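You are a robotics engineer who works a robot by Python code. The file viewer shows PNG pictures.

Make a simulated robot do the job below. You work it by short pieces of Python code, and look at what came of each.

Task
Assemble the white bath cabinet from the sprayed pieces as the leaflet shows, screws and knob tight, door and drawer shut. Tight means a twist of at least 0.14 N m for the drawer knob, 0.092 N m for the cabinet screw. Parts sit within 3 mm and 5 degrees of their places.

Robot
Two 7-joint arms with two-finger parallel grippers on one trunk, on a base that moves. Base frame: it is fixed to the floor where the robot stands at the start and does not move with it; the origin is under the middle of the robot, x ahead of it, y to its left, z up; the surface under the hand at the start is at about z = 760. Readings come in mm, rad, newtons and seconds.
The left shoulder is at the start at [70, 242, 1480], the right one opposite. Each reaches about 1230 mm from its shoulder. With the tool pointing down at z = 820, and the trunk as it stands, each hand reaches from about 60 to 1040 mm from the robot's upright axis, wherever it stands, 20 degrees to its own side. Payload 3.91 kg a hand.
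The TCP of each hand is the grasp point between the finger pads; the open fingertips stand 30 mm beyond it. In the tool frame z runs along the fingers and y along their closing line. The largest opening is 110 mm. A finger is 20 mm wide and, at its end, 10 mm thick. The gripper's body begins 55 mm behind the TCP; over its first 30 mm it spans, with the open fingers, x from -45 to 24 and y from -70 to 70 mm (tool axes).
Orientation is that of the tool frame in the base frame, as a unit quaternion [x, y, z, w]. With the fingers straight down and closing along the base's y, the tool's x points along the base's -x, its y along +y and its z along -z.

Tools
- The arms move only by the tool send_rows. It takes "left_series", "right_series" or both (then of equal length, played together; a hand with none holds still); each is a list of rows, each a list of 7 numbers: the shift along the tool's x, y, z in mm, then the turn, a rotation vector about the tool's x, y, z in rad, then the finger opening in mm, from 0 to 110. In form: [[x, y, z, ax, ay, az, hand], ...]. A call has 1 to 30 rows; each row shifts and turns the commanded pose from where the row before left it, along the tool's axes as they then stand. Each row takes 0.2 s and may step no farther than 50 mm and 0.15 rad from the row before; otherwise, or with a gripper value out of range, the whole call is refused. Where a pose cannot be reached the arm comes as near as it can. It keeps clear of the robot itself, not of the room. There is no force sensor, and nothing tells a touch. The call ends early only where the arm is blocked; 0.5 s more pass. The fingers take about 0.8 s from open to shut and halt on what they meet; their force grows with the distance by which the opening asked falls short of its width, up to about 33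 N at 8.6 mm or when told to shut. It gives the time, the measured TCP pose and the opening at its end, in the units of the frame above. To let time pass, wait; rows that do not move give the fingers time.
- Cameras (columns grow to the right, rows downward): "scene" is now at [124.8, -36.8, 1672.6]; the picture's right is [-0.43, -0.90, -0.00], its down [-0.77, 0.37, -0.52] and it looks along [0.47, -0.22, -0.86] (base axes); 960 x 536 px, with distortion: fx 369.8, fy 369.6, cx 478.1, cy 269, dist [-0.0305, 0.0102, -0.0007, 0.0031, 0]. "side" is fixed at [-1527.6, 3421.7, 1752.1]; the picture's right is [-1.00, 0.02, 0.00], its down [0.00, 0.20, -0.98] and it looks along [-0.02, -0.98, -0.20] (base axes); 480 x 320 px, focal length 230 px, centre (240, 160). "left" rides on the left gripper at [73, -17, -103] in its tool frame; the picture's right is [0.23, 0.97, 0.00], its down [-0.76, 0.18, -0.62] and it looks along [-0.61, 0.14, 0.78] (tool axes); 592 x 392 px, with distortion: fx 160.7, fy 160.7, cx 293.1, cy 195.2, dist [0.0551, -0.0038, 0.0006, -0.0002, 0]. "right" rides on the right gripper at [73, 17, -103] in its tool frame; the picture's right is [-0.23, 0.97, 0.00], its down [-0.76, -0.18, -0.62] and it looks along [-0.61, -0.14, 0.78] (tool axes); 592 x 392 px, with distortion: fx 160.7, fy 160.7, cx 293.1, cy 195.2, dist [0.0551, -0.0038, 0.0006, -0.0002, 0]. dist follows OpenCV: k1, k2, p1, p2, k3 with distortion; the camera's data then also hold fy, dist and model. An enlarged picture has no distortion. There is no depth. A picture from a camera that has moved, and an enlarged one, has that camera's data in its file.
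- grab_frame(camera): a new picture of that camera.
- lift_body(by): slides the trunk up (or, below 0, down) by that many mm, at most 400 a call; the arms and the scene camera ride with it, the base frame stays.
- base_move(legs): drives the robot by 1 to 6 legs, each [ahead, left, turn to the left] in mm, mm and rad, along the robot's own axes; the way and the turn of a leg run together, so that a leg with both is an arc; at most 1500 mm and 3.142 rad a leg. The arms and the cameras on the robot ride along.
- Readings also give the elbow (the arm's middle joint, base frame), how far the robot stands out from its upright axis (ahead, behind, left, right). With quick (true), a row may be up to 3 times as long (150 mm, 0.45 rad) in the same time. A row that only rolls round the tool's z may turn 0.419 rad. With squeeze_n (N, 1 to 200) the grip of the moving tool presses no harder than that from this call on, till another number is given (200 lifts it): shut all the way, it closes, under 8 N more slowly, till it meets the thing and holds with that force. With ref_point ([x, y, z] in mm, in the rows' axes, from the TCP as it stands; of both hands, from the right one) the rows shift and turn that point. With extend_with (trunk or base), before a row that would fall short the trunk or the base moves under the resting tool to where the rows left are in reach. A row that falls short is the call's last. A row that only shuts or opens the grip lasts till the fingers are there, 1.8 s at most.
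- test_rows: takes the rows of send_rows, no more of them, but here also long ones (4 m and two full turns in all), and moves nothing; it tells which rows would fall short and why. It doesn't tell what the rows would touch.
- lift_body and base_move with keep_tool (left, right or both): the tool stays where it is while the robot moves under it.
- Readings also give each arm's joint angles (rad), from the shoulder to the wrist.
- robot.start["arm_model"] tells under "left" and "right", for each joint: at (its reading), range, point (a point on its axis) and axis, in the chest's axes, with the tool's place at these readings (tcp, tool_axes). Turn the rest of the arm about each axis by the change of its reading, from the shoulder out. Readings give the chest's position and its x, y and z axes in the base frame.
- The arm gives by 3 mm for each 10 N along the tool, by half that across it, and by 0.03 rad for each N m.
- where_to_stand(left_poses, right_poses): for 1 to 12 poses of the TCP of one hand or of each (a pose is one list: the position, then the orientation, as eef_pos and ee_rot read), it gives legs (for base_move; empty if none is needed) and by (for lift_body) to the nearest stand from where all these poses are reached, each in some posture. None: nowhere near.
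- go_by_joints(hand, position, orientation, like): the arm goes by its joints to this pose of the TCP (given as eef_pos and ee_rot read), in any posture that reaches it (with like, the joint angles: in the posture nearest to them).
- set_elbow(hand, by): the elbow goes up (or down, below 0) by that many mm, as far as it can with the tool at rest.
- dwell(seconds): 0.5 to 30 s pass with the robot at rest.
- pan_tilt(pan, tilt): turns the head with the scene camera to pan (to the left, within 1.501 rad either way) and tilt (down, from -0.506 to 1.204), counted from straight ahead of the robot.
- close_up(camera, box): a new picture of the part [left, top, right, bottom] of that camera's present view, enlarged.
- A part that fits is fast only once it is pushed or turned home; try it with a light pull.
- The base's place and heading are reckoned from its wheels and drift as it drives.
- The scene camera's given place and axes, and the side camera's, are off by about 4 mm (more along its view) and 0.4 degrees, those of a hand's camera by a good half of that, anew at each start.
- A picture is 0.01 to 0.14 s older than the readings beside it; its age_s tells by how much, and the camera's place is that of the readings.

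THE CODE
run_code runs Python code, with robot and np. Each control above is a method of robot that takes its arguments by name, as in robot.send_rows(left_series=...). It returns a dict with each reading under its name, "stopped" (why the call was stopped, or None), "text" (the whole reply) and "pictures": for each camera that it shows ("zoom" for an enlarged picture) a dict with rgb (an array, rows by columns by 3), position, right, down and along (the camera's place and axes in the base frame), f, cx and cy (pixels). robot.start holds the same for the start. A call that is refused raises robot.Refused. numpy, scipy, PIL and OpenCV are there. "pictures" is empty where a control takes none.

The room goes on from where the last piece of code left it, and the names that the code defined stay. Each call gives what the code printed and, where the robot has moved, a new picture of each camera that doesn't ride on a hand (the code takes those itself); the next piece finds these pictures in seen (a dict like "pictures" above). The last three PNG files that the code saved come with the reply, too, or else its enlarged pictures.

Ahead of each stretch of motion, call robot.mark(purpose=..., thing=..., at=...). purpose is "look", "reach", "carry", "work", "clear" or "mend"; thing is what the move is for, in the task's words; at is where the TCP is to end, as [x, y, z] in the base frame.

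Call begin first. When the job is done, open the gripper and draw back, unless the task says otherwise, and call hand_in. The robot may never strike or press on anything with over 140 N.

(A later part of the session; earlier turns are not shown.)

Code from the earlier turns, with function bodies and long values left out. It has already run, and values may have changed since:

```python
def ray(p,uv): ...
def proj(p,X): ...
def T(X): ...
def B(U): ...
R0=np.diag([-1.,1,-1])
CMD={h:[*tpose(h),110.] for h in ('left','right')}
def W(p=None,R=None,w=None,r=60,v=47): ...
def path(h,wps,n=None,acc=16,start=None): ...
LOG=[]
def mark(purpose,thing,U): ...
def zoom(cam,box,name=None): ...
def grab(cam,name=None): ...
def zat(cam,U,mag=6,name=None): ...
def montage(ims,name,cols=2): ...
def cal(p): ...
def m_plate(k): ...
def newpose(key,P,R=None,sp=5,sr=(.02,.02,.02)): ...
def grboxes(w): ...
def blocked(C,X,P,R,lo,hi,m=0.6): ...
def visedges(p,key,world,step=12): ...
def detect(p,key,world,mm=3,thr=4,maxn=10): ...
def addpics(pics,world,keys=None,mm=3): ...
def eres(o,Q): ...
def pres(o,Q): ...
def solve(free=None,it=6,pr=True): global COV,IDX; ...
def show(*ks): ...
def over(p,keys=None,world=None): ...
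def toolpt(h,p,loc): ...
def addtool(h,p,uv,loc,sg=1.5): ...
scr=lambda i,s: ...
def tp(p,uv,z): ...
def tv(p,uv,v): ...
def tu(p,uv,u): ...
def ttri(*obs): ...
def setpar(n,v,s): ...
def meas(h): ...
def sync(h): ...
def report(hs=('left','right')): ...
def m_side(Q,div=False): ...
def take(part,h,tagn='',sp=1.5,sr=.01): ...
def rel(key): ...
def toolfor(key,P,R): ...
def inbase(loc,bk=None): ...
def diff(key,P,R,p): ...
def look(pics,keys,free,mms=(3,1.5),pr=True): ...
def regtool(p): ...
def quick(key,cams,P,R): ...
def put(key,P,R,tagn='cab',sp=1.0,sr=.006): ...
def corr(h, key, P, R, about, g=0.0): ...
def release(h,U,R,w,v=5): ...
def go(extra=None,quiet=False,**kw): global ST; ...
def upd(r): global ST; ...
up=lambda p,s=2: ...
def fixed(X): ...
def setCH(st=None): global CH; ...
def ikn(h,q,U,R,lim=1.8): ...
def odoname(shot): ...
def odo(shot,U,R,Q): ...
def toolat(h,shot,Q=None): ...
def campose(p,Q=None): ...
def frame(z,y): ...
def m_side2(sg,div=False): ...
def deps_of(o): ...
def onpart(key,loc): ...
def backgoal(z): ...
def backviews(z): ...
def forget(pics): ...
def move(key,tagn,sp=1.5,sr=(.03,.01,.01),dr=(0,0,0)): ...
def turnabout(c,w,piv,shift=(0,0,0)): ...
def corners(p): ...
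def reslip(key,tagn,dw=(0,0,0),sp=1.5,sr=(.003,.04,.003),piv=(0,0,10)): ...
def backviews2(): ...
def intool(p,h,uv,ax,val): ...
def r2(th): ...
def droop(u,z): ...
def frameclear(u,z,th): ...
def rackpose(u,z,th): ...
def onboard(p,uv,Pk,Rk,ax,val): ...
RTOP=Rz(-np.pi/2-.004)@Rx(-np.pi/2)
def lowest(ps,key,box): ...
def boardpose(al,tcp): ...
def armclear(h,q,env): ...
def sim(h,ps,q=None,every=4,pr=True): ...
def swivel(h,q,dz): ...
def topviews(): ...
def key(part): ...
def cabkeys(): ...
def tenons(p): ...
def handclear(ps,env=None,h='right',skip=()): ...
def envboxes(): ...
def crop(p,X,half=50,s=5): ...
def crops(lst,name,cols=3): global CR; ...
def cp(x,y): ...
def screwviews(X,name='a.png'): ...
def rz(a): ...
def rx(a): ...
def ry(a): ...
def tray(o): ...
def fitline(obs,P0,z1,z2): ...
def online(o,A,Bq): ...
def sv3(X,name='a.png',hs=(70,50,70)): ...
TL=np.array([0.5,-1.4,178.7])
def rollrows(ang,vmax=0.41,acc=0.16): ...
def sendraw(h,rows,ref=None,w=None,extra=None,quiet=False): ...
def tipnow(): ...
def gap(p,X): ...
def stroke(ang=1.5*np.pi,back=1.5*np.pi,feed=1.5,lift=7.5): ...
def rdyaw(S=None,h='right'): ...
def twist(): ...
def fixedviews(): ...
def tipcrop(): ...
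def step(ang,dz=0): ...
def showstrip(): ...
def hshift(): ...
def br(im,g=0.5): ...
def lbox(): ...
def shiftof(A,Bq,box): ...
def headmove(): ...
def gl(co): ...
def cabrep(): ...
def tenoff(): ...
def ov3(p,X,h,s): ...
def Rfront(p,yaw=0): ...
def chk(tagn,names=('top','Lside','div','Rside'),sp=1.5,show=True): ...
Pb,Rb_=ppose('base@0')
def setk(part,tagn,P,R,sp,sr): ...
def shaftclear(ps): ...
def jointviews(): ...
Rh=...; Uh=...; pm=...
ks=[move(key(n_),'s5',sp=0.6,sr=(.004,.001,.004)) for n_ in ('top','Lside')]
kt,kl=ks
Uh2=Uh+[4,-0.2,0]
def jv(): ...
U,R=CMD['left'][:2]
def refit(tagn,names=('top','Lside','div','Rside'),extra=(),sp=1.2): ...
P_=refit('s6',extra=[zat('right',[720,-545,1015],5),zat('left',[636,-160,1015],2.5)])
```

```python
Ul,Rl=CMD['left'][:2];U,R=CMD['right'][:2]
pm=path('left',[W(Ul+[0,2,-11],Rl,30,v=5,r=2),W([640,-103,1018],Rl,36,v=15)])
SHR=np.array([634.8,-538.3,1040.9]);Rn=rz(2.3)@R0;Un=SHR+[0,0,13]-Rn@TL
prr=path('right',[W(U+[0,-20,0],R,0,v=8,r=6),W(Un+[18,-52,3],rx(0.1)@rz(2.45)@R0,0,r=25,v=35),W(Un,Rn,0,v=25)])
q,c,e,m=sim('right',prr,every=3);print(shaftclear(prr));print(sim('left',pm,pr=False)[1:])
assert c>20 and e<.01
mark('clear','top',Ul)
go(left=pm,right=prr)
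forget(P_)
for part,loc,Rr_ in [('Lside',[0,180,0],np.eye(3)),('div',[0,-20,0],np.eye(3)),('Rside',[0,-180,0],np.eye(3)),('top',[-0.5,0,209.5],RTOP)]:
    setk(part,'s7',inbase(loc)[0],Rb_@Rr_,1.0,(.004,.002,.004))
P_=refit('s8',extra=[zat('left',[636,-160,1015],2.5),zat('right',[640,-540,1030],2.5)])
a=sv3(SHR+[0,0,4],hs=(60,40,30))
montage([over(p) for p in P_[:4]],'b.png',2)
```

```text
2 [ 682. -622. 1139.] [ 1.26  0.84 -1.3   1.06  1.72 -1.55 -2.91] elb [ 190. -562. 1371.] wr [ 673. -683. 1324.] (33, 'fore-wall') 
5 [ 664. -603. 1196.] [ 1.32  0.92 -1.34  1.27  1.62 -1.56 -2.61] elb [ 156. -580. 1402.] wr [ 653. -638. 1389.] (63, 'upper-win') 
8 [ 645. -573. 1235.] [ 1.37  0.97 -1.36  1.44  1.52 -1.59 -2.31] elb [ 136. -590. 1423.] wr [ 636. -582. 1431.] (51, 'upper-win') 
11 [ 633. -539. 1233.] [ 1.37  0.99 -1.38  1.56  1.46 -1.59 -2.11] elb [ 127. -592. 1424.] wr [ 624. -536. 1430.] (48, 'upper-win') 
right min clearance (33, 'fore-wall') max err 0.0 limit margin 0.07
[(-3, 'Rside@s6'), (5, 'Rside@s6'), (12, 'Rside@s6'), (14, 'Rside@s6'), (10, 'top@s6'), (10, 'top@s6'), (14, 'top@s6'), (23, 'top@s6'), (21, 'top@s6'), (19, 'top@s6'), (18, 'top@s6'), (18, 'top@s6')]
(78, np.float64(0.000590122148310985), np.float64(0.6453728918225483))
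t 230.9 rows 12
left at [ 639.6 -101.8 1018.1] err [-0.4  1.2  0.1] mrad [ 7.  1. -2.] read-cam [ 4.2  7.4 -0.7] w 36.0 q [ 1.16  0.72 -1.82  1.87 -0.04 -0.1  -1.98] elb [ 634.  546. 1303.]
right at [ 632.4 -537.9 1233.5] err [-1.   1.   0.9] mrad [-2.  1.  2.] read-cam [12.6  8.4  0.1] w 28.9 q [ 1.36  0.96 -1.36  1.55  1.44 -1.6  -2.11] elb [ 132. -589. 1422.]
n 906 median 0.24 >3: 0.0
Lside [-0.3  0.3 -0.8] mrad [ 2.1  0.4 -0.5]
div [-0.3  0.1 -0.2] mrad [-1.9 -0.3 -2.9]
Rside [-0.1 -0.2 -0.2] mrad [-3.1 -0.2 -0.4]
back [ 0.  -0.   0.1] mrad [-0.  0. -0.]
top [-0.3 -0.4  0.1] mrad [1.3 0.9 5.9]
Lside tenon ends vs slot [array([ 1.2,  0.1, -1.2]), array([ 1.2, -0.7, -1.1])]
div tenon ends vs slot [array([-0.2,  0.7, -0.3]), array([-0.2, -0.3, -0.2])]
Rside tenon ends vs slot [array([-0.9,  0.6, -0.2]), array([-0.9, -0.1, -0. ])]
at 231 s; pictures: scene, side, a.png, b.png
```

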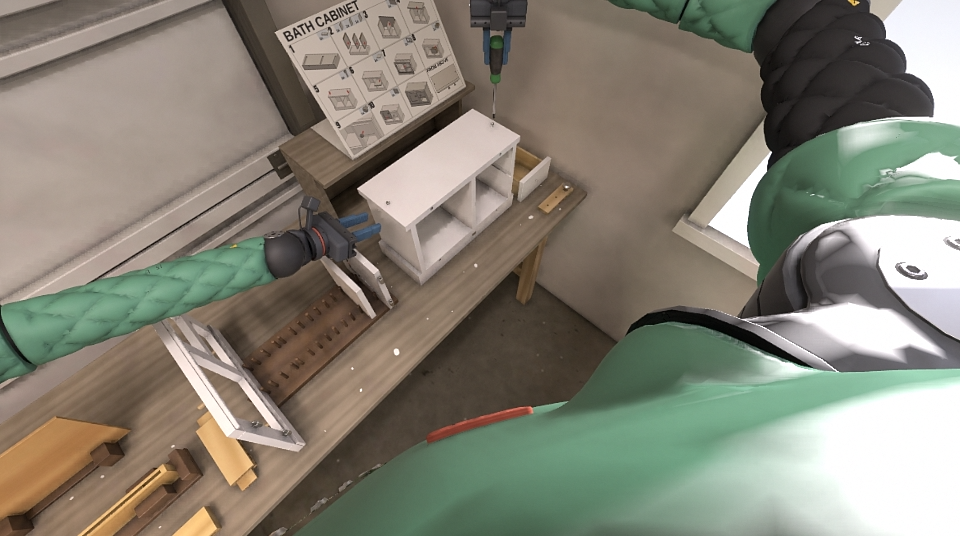

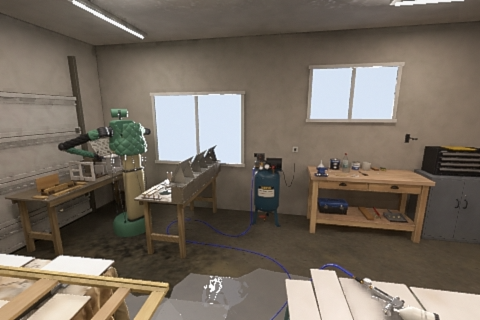

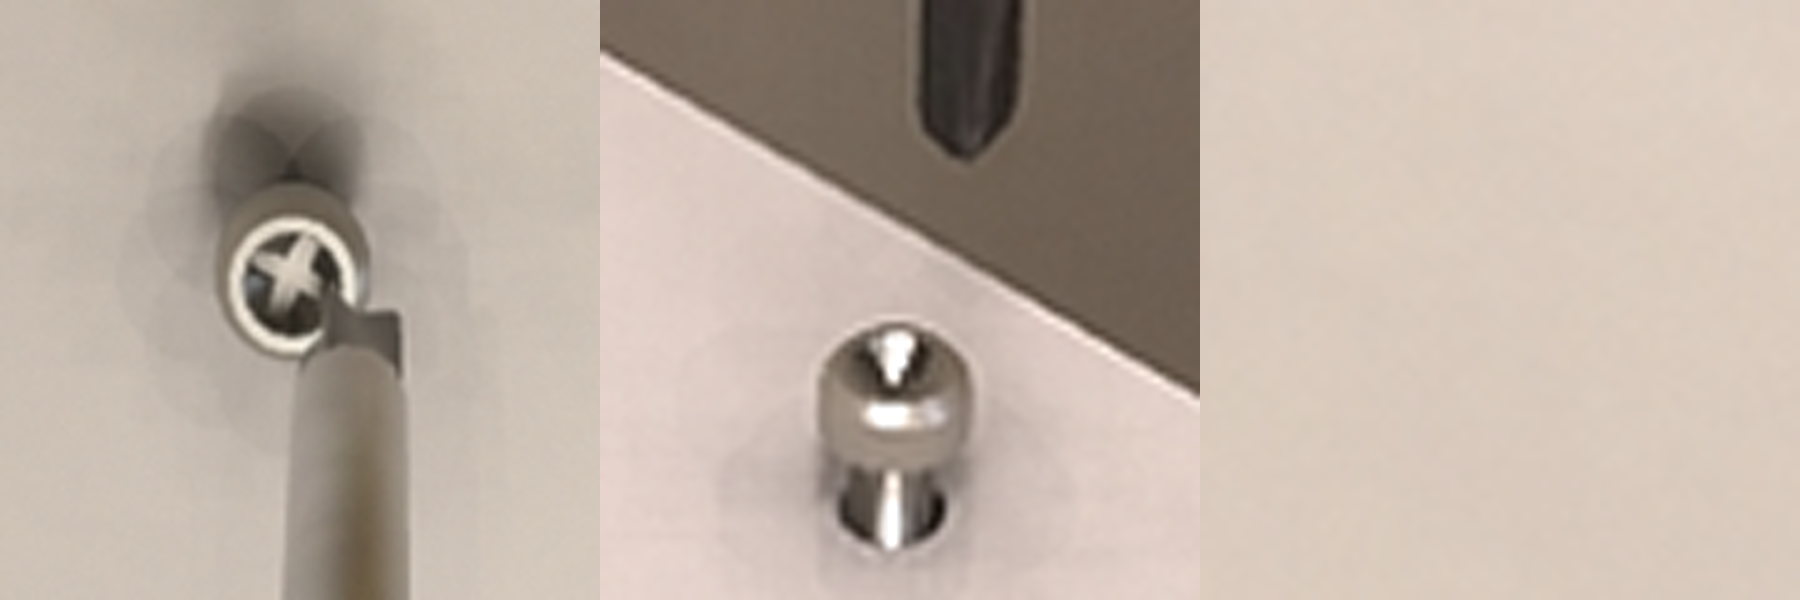

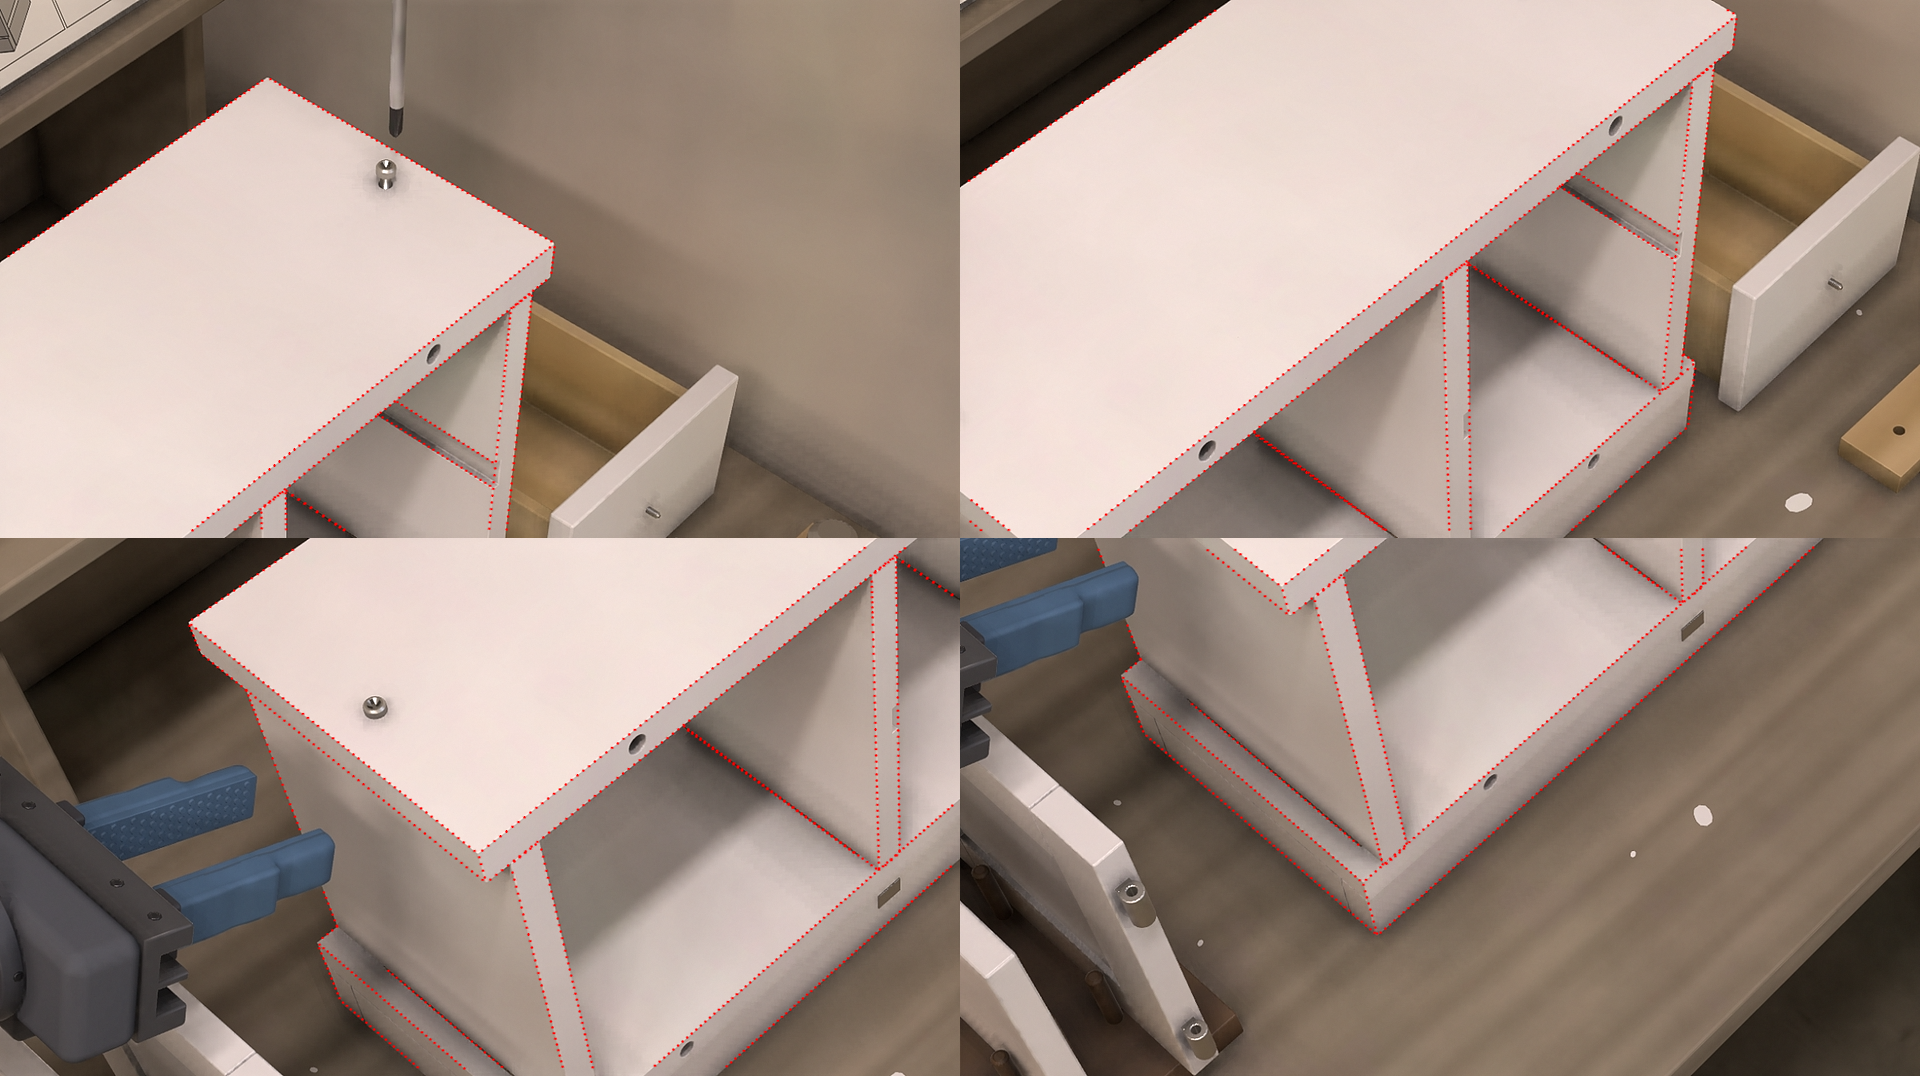

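```python
head=ttri(cp(292,285),cp(895,365));tip=ttri(cp(357,322),cp(963,163));U,R=meas('right');print(head,tip,((tip[0]-U)@R).round(1))
print('hole',tp(*cp(892,512),1031.2))
p_=cp(346,590)[0]
for uv_,z_ in ((cp(346,595)[1],130),(cp(352,400)[1],160)):
    o_,d_=ray(cal(p_),uv_);o_=(T(o_)-U)@R;d_=T(d_)@R;print([(o_+d_*(x_-o_[0])/d_[0]).round(1) for x_ in (-1,0.5,2)])
```

```text
(array([ 635.1, -537.9, 1040.8]), [0.0, 0.0]) (array([ 632.7, -540.8, 1054.1]), [0.2, 0.2]) [  2.4   0.8 179.3]
hole [ 634.51 -537.42 1031.2 ]
[array([ -1. ,  -0.3, 144. ]), array([  0.5,   0. , 139.1]), array([  2. ,   0.4, 134.1])]
[array([ -1. ,  -0.1, 177.7]), array([  0.5,   0.3, 172. ]), array([  2. ,   0.6, 166.4])]
at 231 s; pictures: none, as the robot has not moved
```

```python
print(intool(*[cp(963,163)[0],'right',cp(963,163)[1]],2,178.7) if False else '')
o_,d_=tray(cp(963,163));o_=(o_-U)@R;d_=d_@R;print([(o_+d_*(z_-o_[2])/d_[2]).round(1) for z_ in (178.2,178.7,179.3)])
TL=np.array([1.9,0.65,178.8]);SH=np.array([634.9,-537.8,1040.8])
sync('right');Rn=rz(2.3+0.6)@R0;Un=SH+[0,0,2.0]-Rn@TL
mark('work','cabinet screw',Un+[0,0,-7])
go(right=path('right',[W(Un,Rn,0,v=40)]))
def sv2(X,name='a.png'):
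    a=[zat('right',X,6),zat('scene',X,6),zoom('left',np.r_[-49,-33,49,33]+np.tile(np.clip(proj(grab('left'),B(X)),[49,33],[543,359]),2))];crops([(p,X,h,300/h) for p,h in zip(a,(50,35,40))],name);return a
a=sv2(SH);print(tipnow())
```

```text
[array([  0.9,   0.6, 178.2]), array([  1.6,   0.6, 178.7]), array([  2.4,   0.6, 179.3])]
t 232.8 rows 8
right at [ 634.3 -535.8 1220.9] err [ 1.1  0.9 -0.7] mrad [ 3.  1. -1.] read-cam [11.8  6.5 -1.1] w 28.9 q [ 1.36  0.96 -1.38  1.55  1.44 -1.58 -2.71] elb [ 138. -593. 1418.]
[ 635.8 -536.4 1042.1]
at 233 s; pictures: scene, side, a.png
```

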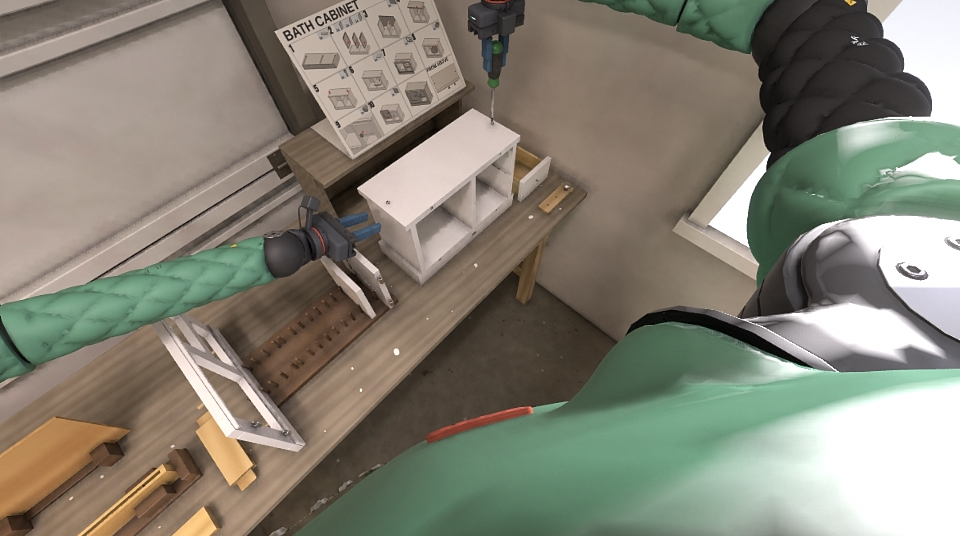

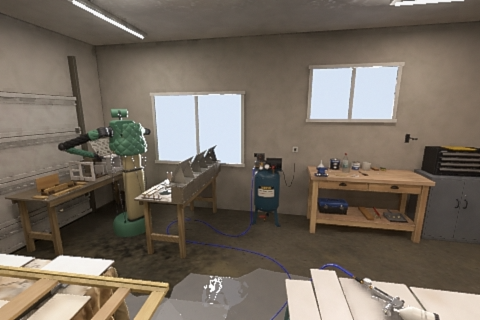

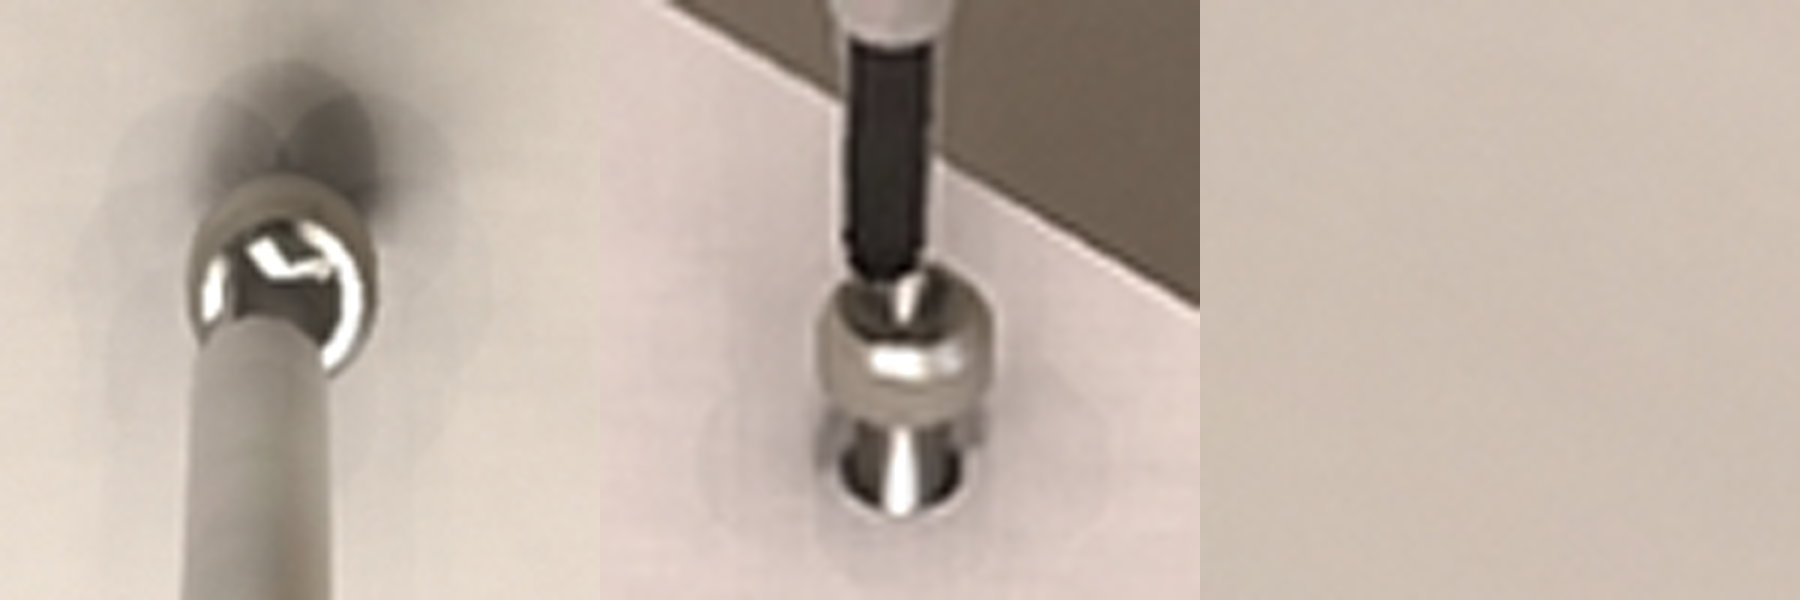

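```python
U,R=CMD['right'][:2]
go(right=path('right',[W(U+[-0.6,-1.0,-1.5],R,0,v=4,r=0.5),W(U+[-0.6,-1.0,-6.5],R,0,v=4)]))
t0=tipnow();print(t0)
assert t0[2]<1039.2
sendraw('right',[[0,0,2.5,0,0,0]]+rollrows(5.6),ref=TL)
print('tip',tipnow(),'cmd tip',(CMD['right'][0]+CMD['right'][1]@TL).round(1))
def sv2(X,name='a.png'):
    a=[zat('right',X,6),zat('scene',X,6)];crops([(p,X,h,300/h) for p,h in zip(a,(50,35))],name,2);return a
a=sv2(SH-[0,0,3])
```

```text
t 233.8 rows 3
right at [ 632.9 -537.6 1216.7] err [0.3 0.1 1.6] mrad [ 3.  1. -2.] read-cam [11.6  7.2 -0.1] w 28.9 q [ 1.35  0.96 -1.38  1.55  1.44 -1.57 -2.71] elb [ 137. -591. 1416.]
[ 634.5 -538.2 1037.9]
t 237.6 rows 17
right at [ 631.9 -538.6 1215.3] err [-0.5  0.5  2.7] mrad [0. 1. 2.] read-cam [12.3  7.6 -0.6] w 28.9 q [ 1.22  0.94 -1.18  1.54  1.36 -1.66  2.87] elb [ 135. -585. 1375.]
tip [ 633.7 -538.3 1036.5] cmd tip [ 634.3 -538.8 1033.8]
at 238 s; pictures: scene, side, a.png
```

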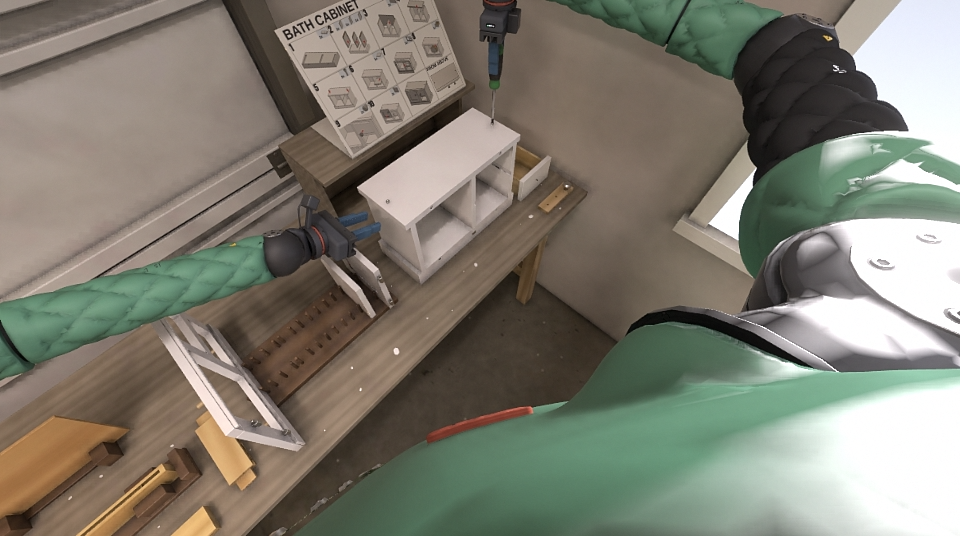

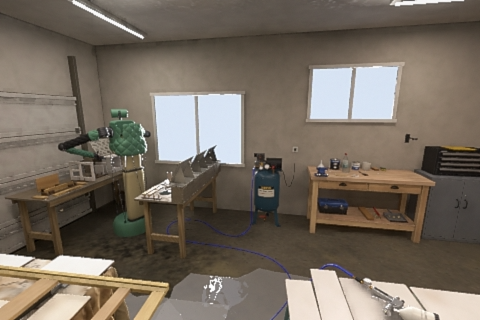

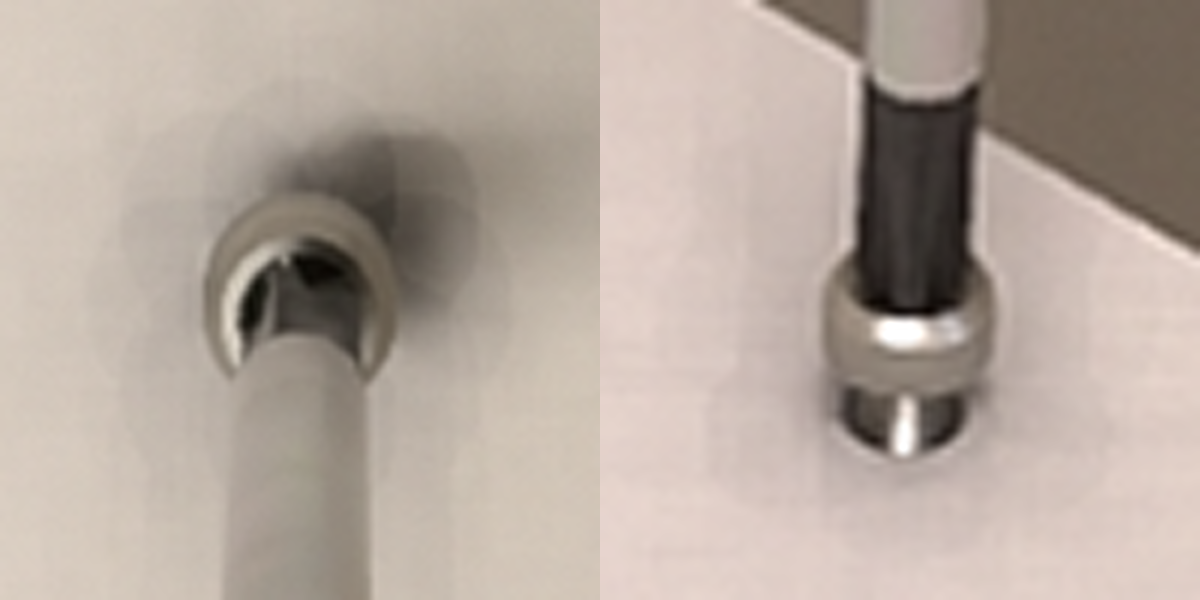

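```python
SH=np.array([634.5,-538.0,1038.])
stroke(feed=1.5);a=sv2(SH,'a.png')
assert tipnow()[2]<1036
stroke(feed=1.5);a=sv2(SH,'b.png')
```

```text
tip above [ 635.9 -539.  1040.6] cmd [ 634.3 -538.8 1041.3]
t 244.5 rows 16
right at [ 632.8 -538.8 1213.5] err [0.5 0.2 2.4] mrad [-1. -1.  3.] read-cam [11.6  6.9 -0.5] w 28.9 q [ 1.22  0.94 -1.18  1.54  1.35 -1.66  2.87] elb [ 137. -583. 1373.]
tip [ 634.9 -538.7 1034.7] cmd tip [ 634.3 -538.8 1032.3]
tip above [ 635.1 -538.2 1038.8] cmd [ 634.3 -538.8 1039.8]
t 251.6 rows 16
right at [ 632.  -539.8 1212. ] err [-0.3 -0.7  2.4] mrad [ 4. -1. -3.] read-cam [11.3  7.  -0.4] w 28.9 q [ 1.21  0.94 -1.17  1.54  1.35 -1.66  2.87] elb [ 135. -584. 1367.]
tip [ 634.3 -538.8 1033.2] cmd tip [ 634.3 -538.8 1030.8]
at 252 s; pictures: scene, side, a.png, b.png
```

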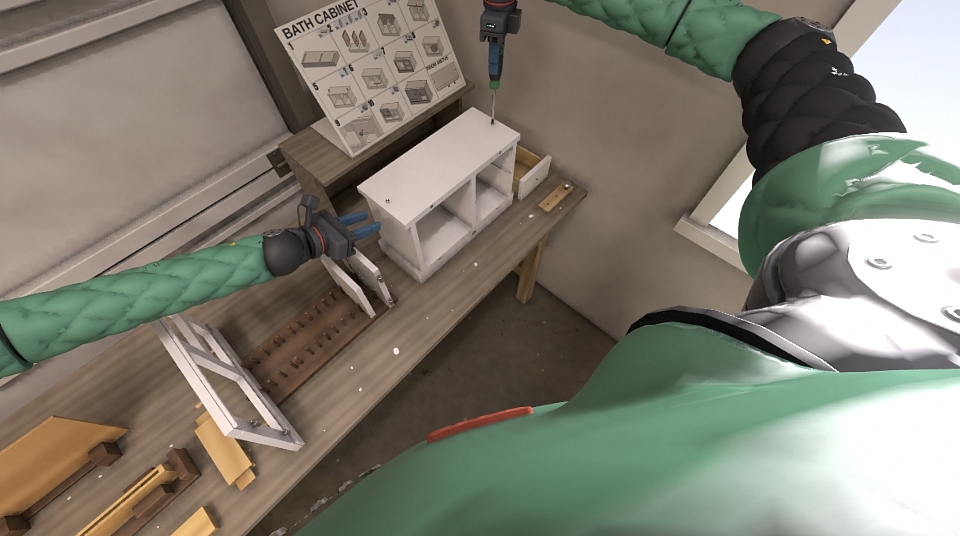

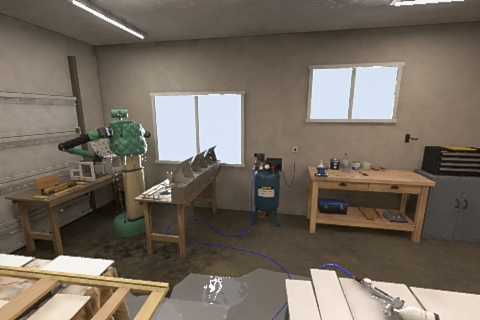

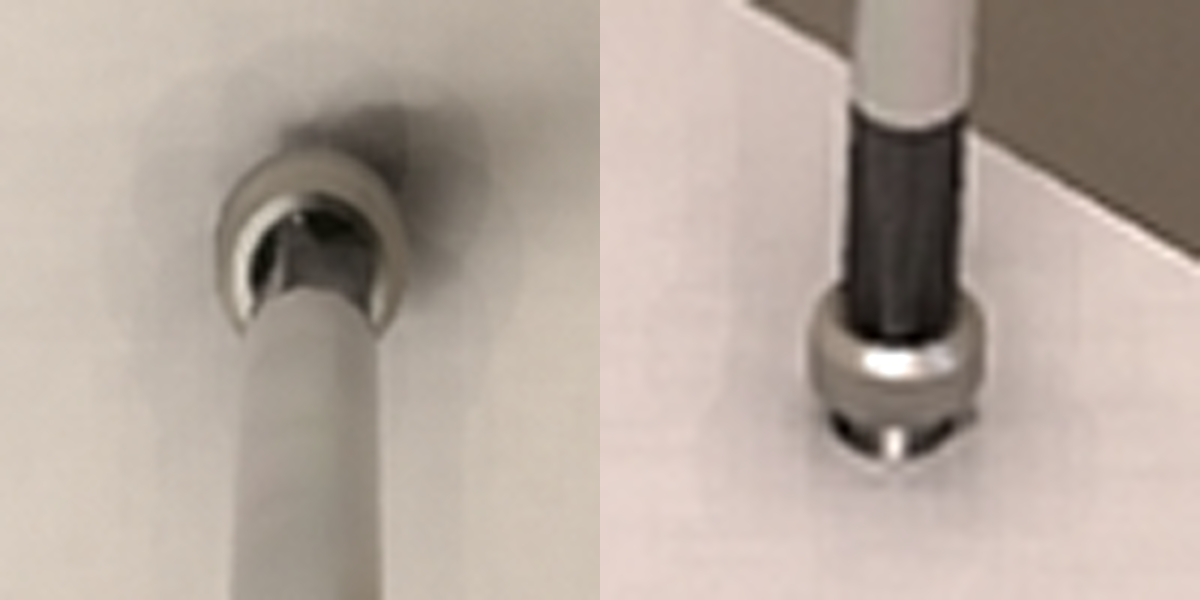

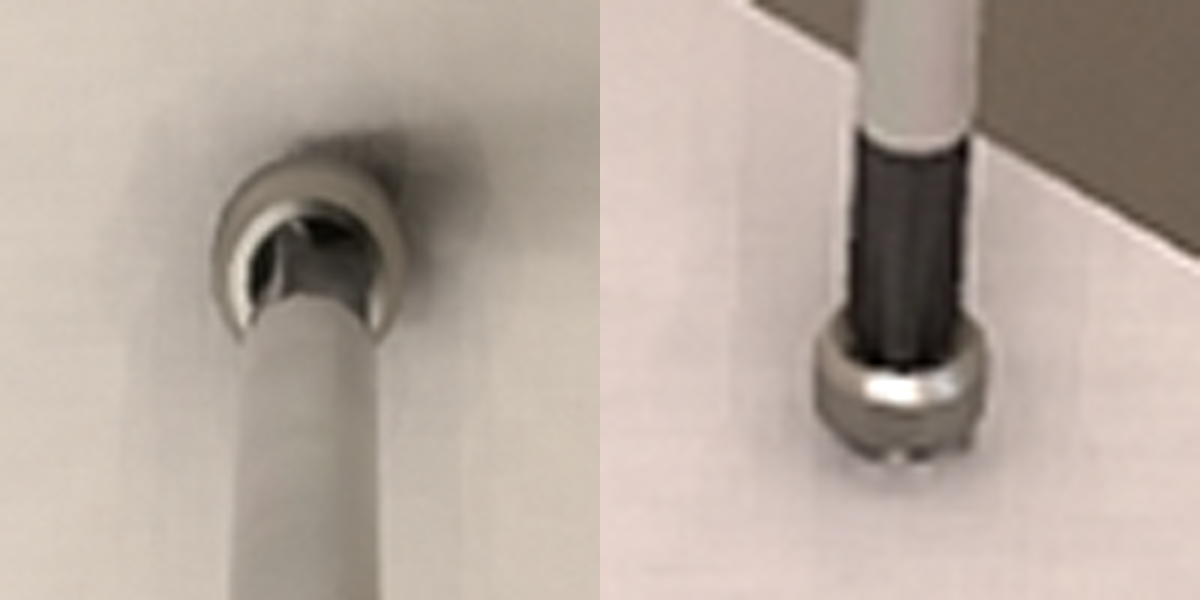

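```python
print([round(rdyaw(S),4) for S in LOG[-5:]])
y_ref=rdyaw();Rc_ref=CMD['right'][1].copy();twist()
hv0=zoom('right',[225,130,365,223])['rgb']
stroke(feed=1.8);twist();print('handle',hshift());a=sv2(SH,'a.png')
```

```text
[np.float64(0.2547), np.float64(-1.3198), np.float64(0.2547), np.float64(-1.3142), np.float64(0.2507)]
lag read 0.0 mrad, cam -3.0 mrad, z read 1211.6, w 28.9, J7 2.871
tip above [ 635.4 -537.4 1038.6] cmd [ 634.3 -538.8 1038.3]
t 258.4 rows 16
right at [ 633.5 -538.3 1210.6] err [1.2 0.7 2.8] mrad [2. 1. 3.] read-cam [12.   7.9  0.5] w 28.9 q [ 1.21  0.93 -1.17  1.54  1.35 -1.66  2.86] elb [ 137. -581. 1369.]
tip [ 635.4 -537.7 1031.8] cmd tip [ 634.3 -538.8 1029. ]
lag read 7.9 mrad, cam 3.2 mrad, z read 1211.1, w 28.9, J7 2.862
handle [ 0.03 -0.11]
at 259 s; pictures: scene, side, a.png
```

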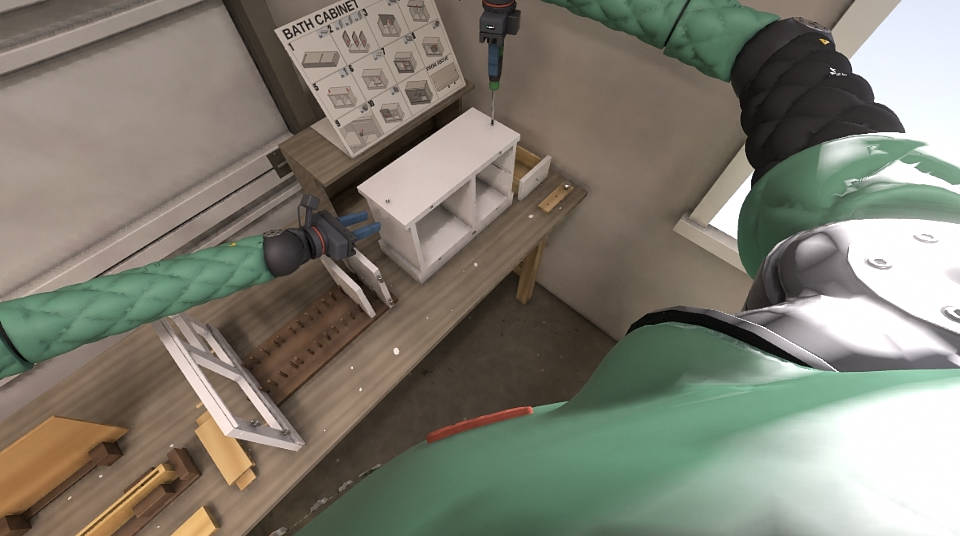

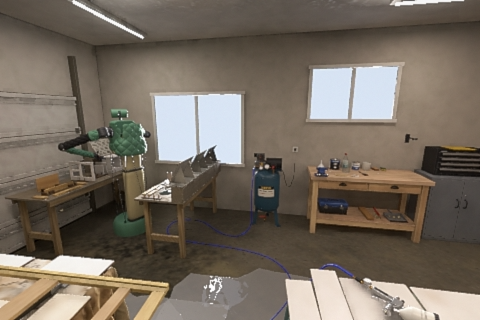

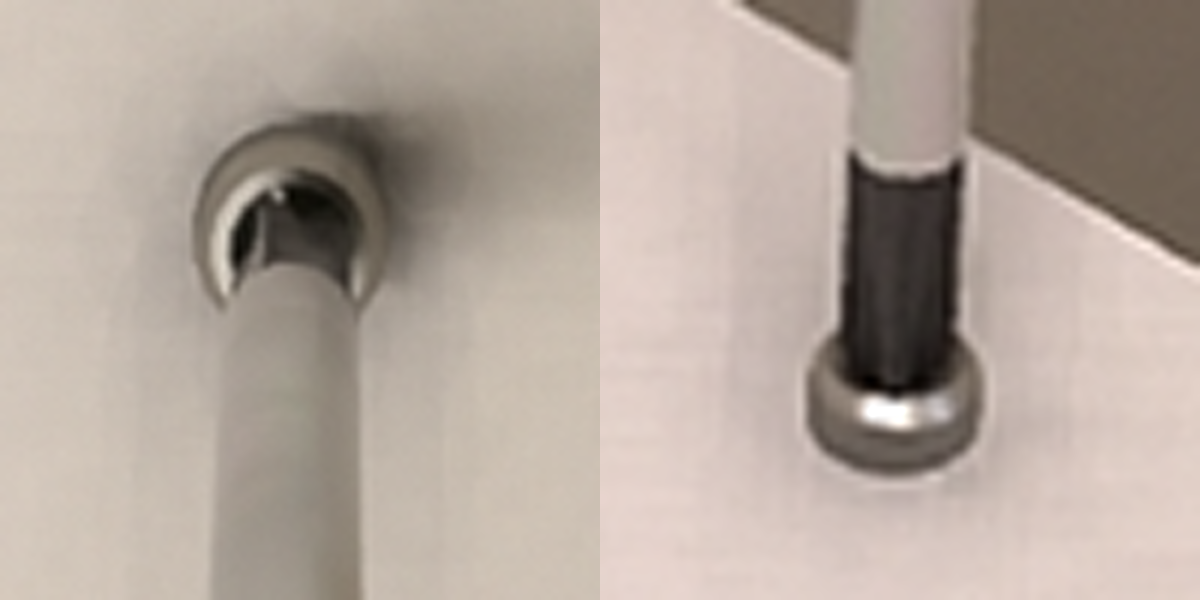

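```python
sendraw('right',[[0,0,0,0,0,-0.07],[0,0,0,0,0,0],[0,0,-7.5,0,0,0]]+rollrows(-(np.pi/2-0.07),acc=0.2),ref=TL,quiet=True)
t0=tipnow();print('above',t0);assert np.linalg.norm(t0[:2]-SH[:2])<2.2
sendraw('right',[[0,0,5,0,0,0],[0,0,3.0,0,0,0]]+rollrows(0.4),ref=TL);twist();print('handle',hshift())
sendraw('right',rollrows(0.3),ref=TL);twist();print('handle',hshift())
a=sv2(SH,'a.png')
```

```text
above [ 635.7 -539.  1036.2]
t 262.1 rows 5
right at [ 633.1 -541.2 1210.9] err [-0.6 -0.5  3.6] mrad [ 2. -9. 10.] read-cam [11.7  7.7 -0.2] w 28.9 q [ 1.24  0.94 -1.22  1.54  1.37 -1.63  1.69] elb [ 135. -582. 1378.]
lag read 14.9 mrad, cam 10.5 mrad, z read 1210.7, w 28.9, J7 1.686
handle [-0.87  0.04]
t 262.9 rows 2
right at [ 632.  -539.8 1211.9] err [-1.2  0.7  4.6] mrad [-1. -8. 12.] read-cam [10.8  7.7  0.2] w 28.9 q [ 1.23  0.94 -1.21  1.54  1.36 -1.63  1.99] elb [ 135. -585. 1379.]
lag read 14.6 mrad, cam 12.2 mrad, z read 1212.1, w 28.9, J7 1.986
handle [-1.1   0.11]
at 263 s; pictures: scene, side, a.png
```

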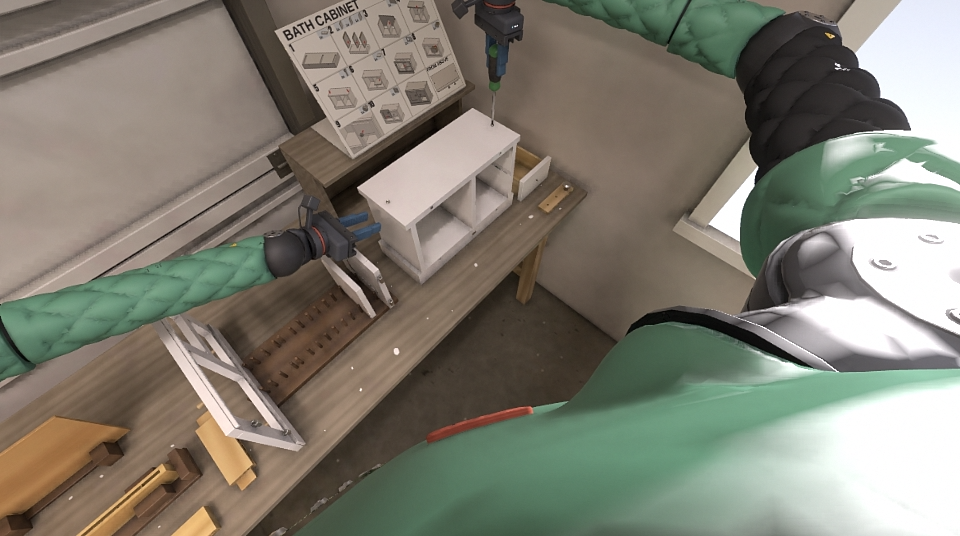

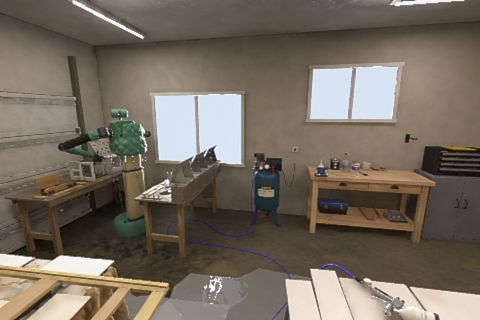

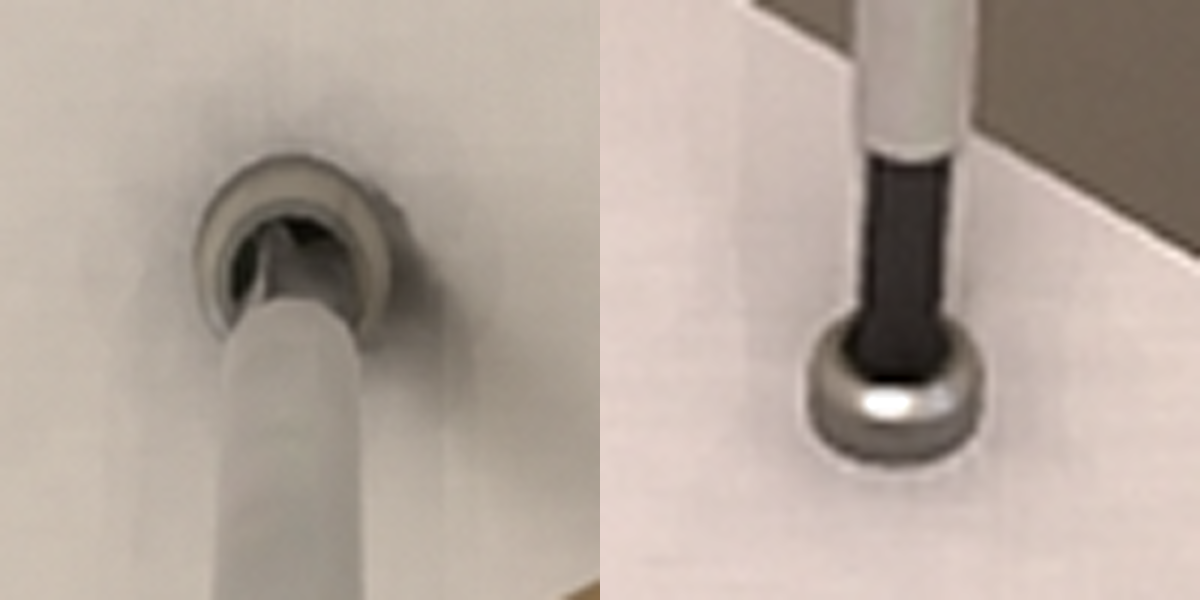

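```python
mark('clear','cabinet screw',CMD['right'][0]+[0,0,14])
sendraw('right',[[0,0,0,0,0,-0.1],[0,0,-2,0,0,0],[0,0,-3,0,0,0],[0,0,-4,0,0,0],[0,0,-5,0,0,0]],ref=TL)
print(tipnow())
P_=refit('s9',extra=[zat('left',[636,-160,1015],2.5),zat('right',[640,-540,1030],2.5)],sp=0.8)
L_=[[556,-178,815],[556,-378,815],[556,-538,815],[560,-378,1015],[560,-538,1015],[635,-538,1034]]
crops([(zat('scene',X_,6),X_,75,4) for X_ in L_],'a.png')
```

```text
t 264.3 rows 5
right at [ 633.  -541.2 1221. ] err [-0.4 -0.6 -0.3] mrad [ 2. -6. -1.] read-cam [12.1  7.5  0.3] w 28.9 q [ 1.24  0.94 -1.2   1.54  1.37 -1.65  1.9 ] elb [ 135. -584. 1384.]
[ 635.  -539.1 1042.2]
n 844 median 0.22 >3: 0.0
Lside [-0.5  0.3 -0.8] mrad [ 0.6  0.3 -1. ]
div [-0.5  0.2 -0.4] mrad [-3.  -0.9 -5.4]
Rside [-0.1 -0.3 -0.2] mrad [-3.2 -0.6 -1.2]
back [ 0.  -0.   0.1] mrad [-0.  0. -0.]
top [-0.6 -0.1  0.3] mrad [1.7 1.4 5.7]
Lside tenon ends vs slot [array([ 1.2,  0.2, -1.5]), array([ 1.2, -0.6, -1.4])]
div tenon ends vs slot [array([-0.2,  0.8, -0.8]), array([-0.2, -0.5, -0.5])]
Rside tenon ends vs slot [array([-0.6,  0.4, -0.3]), array([-0.6, -0.5, -0.1])]
at 264 s; pictures: scene, side, a.png
```

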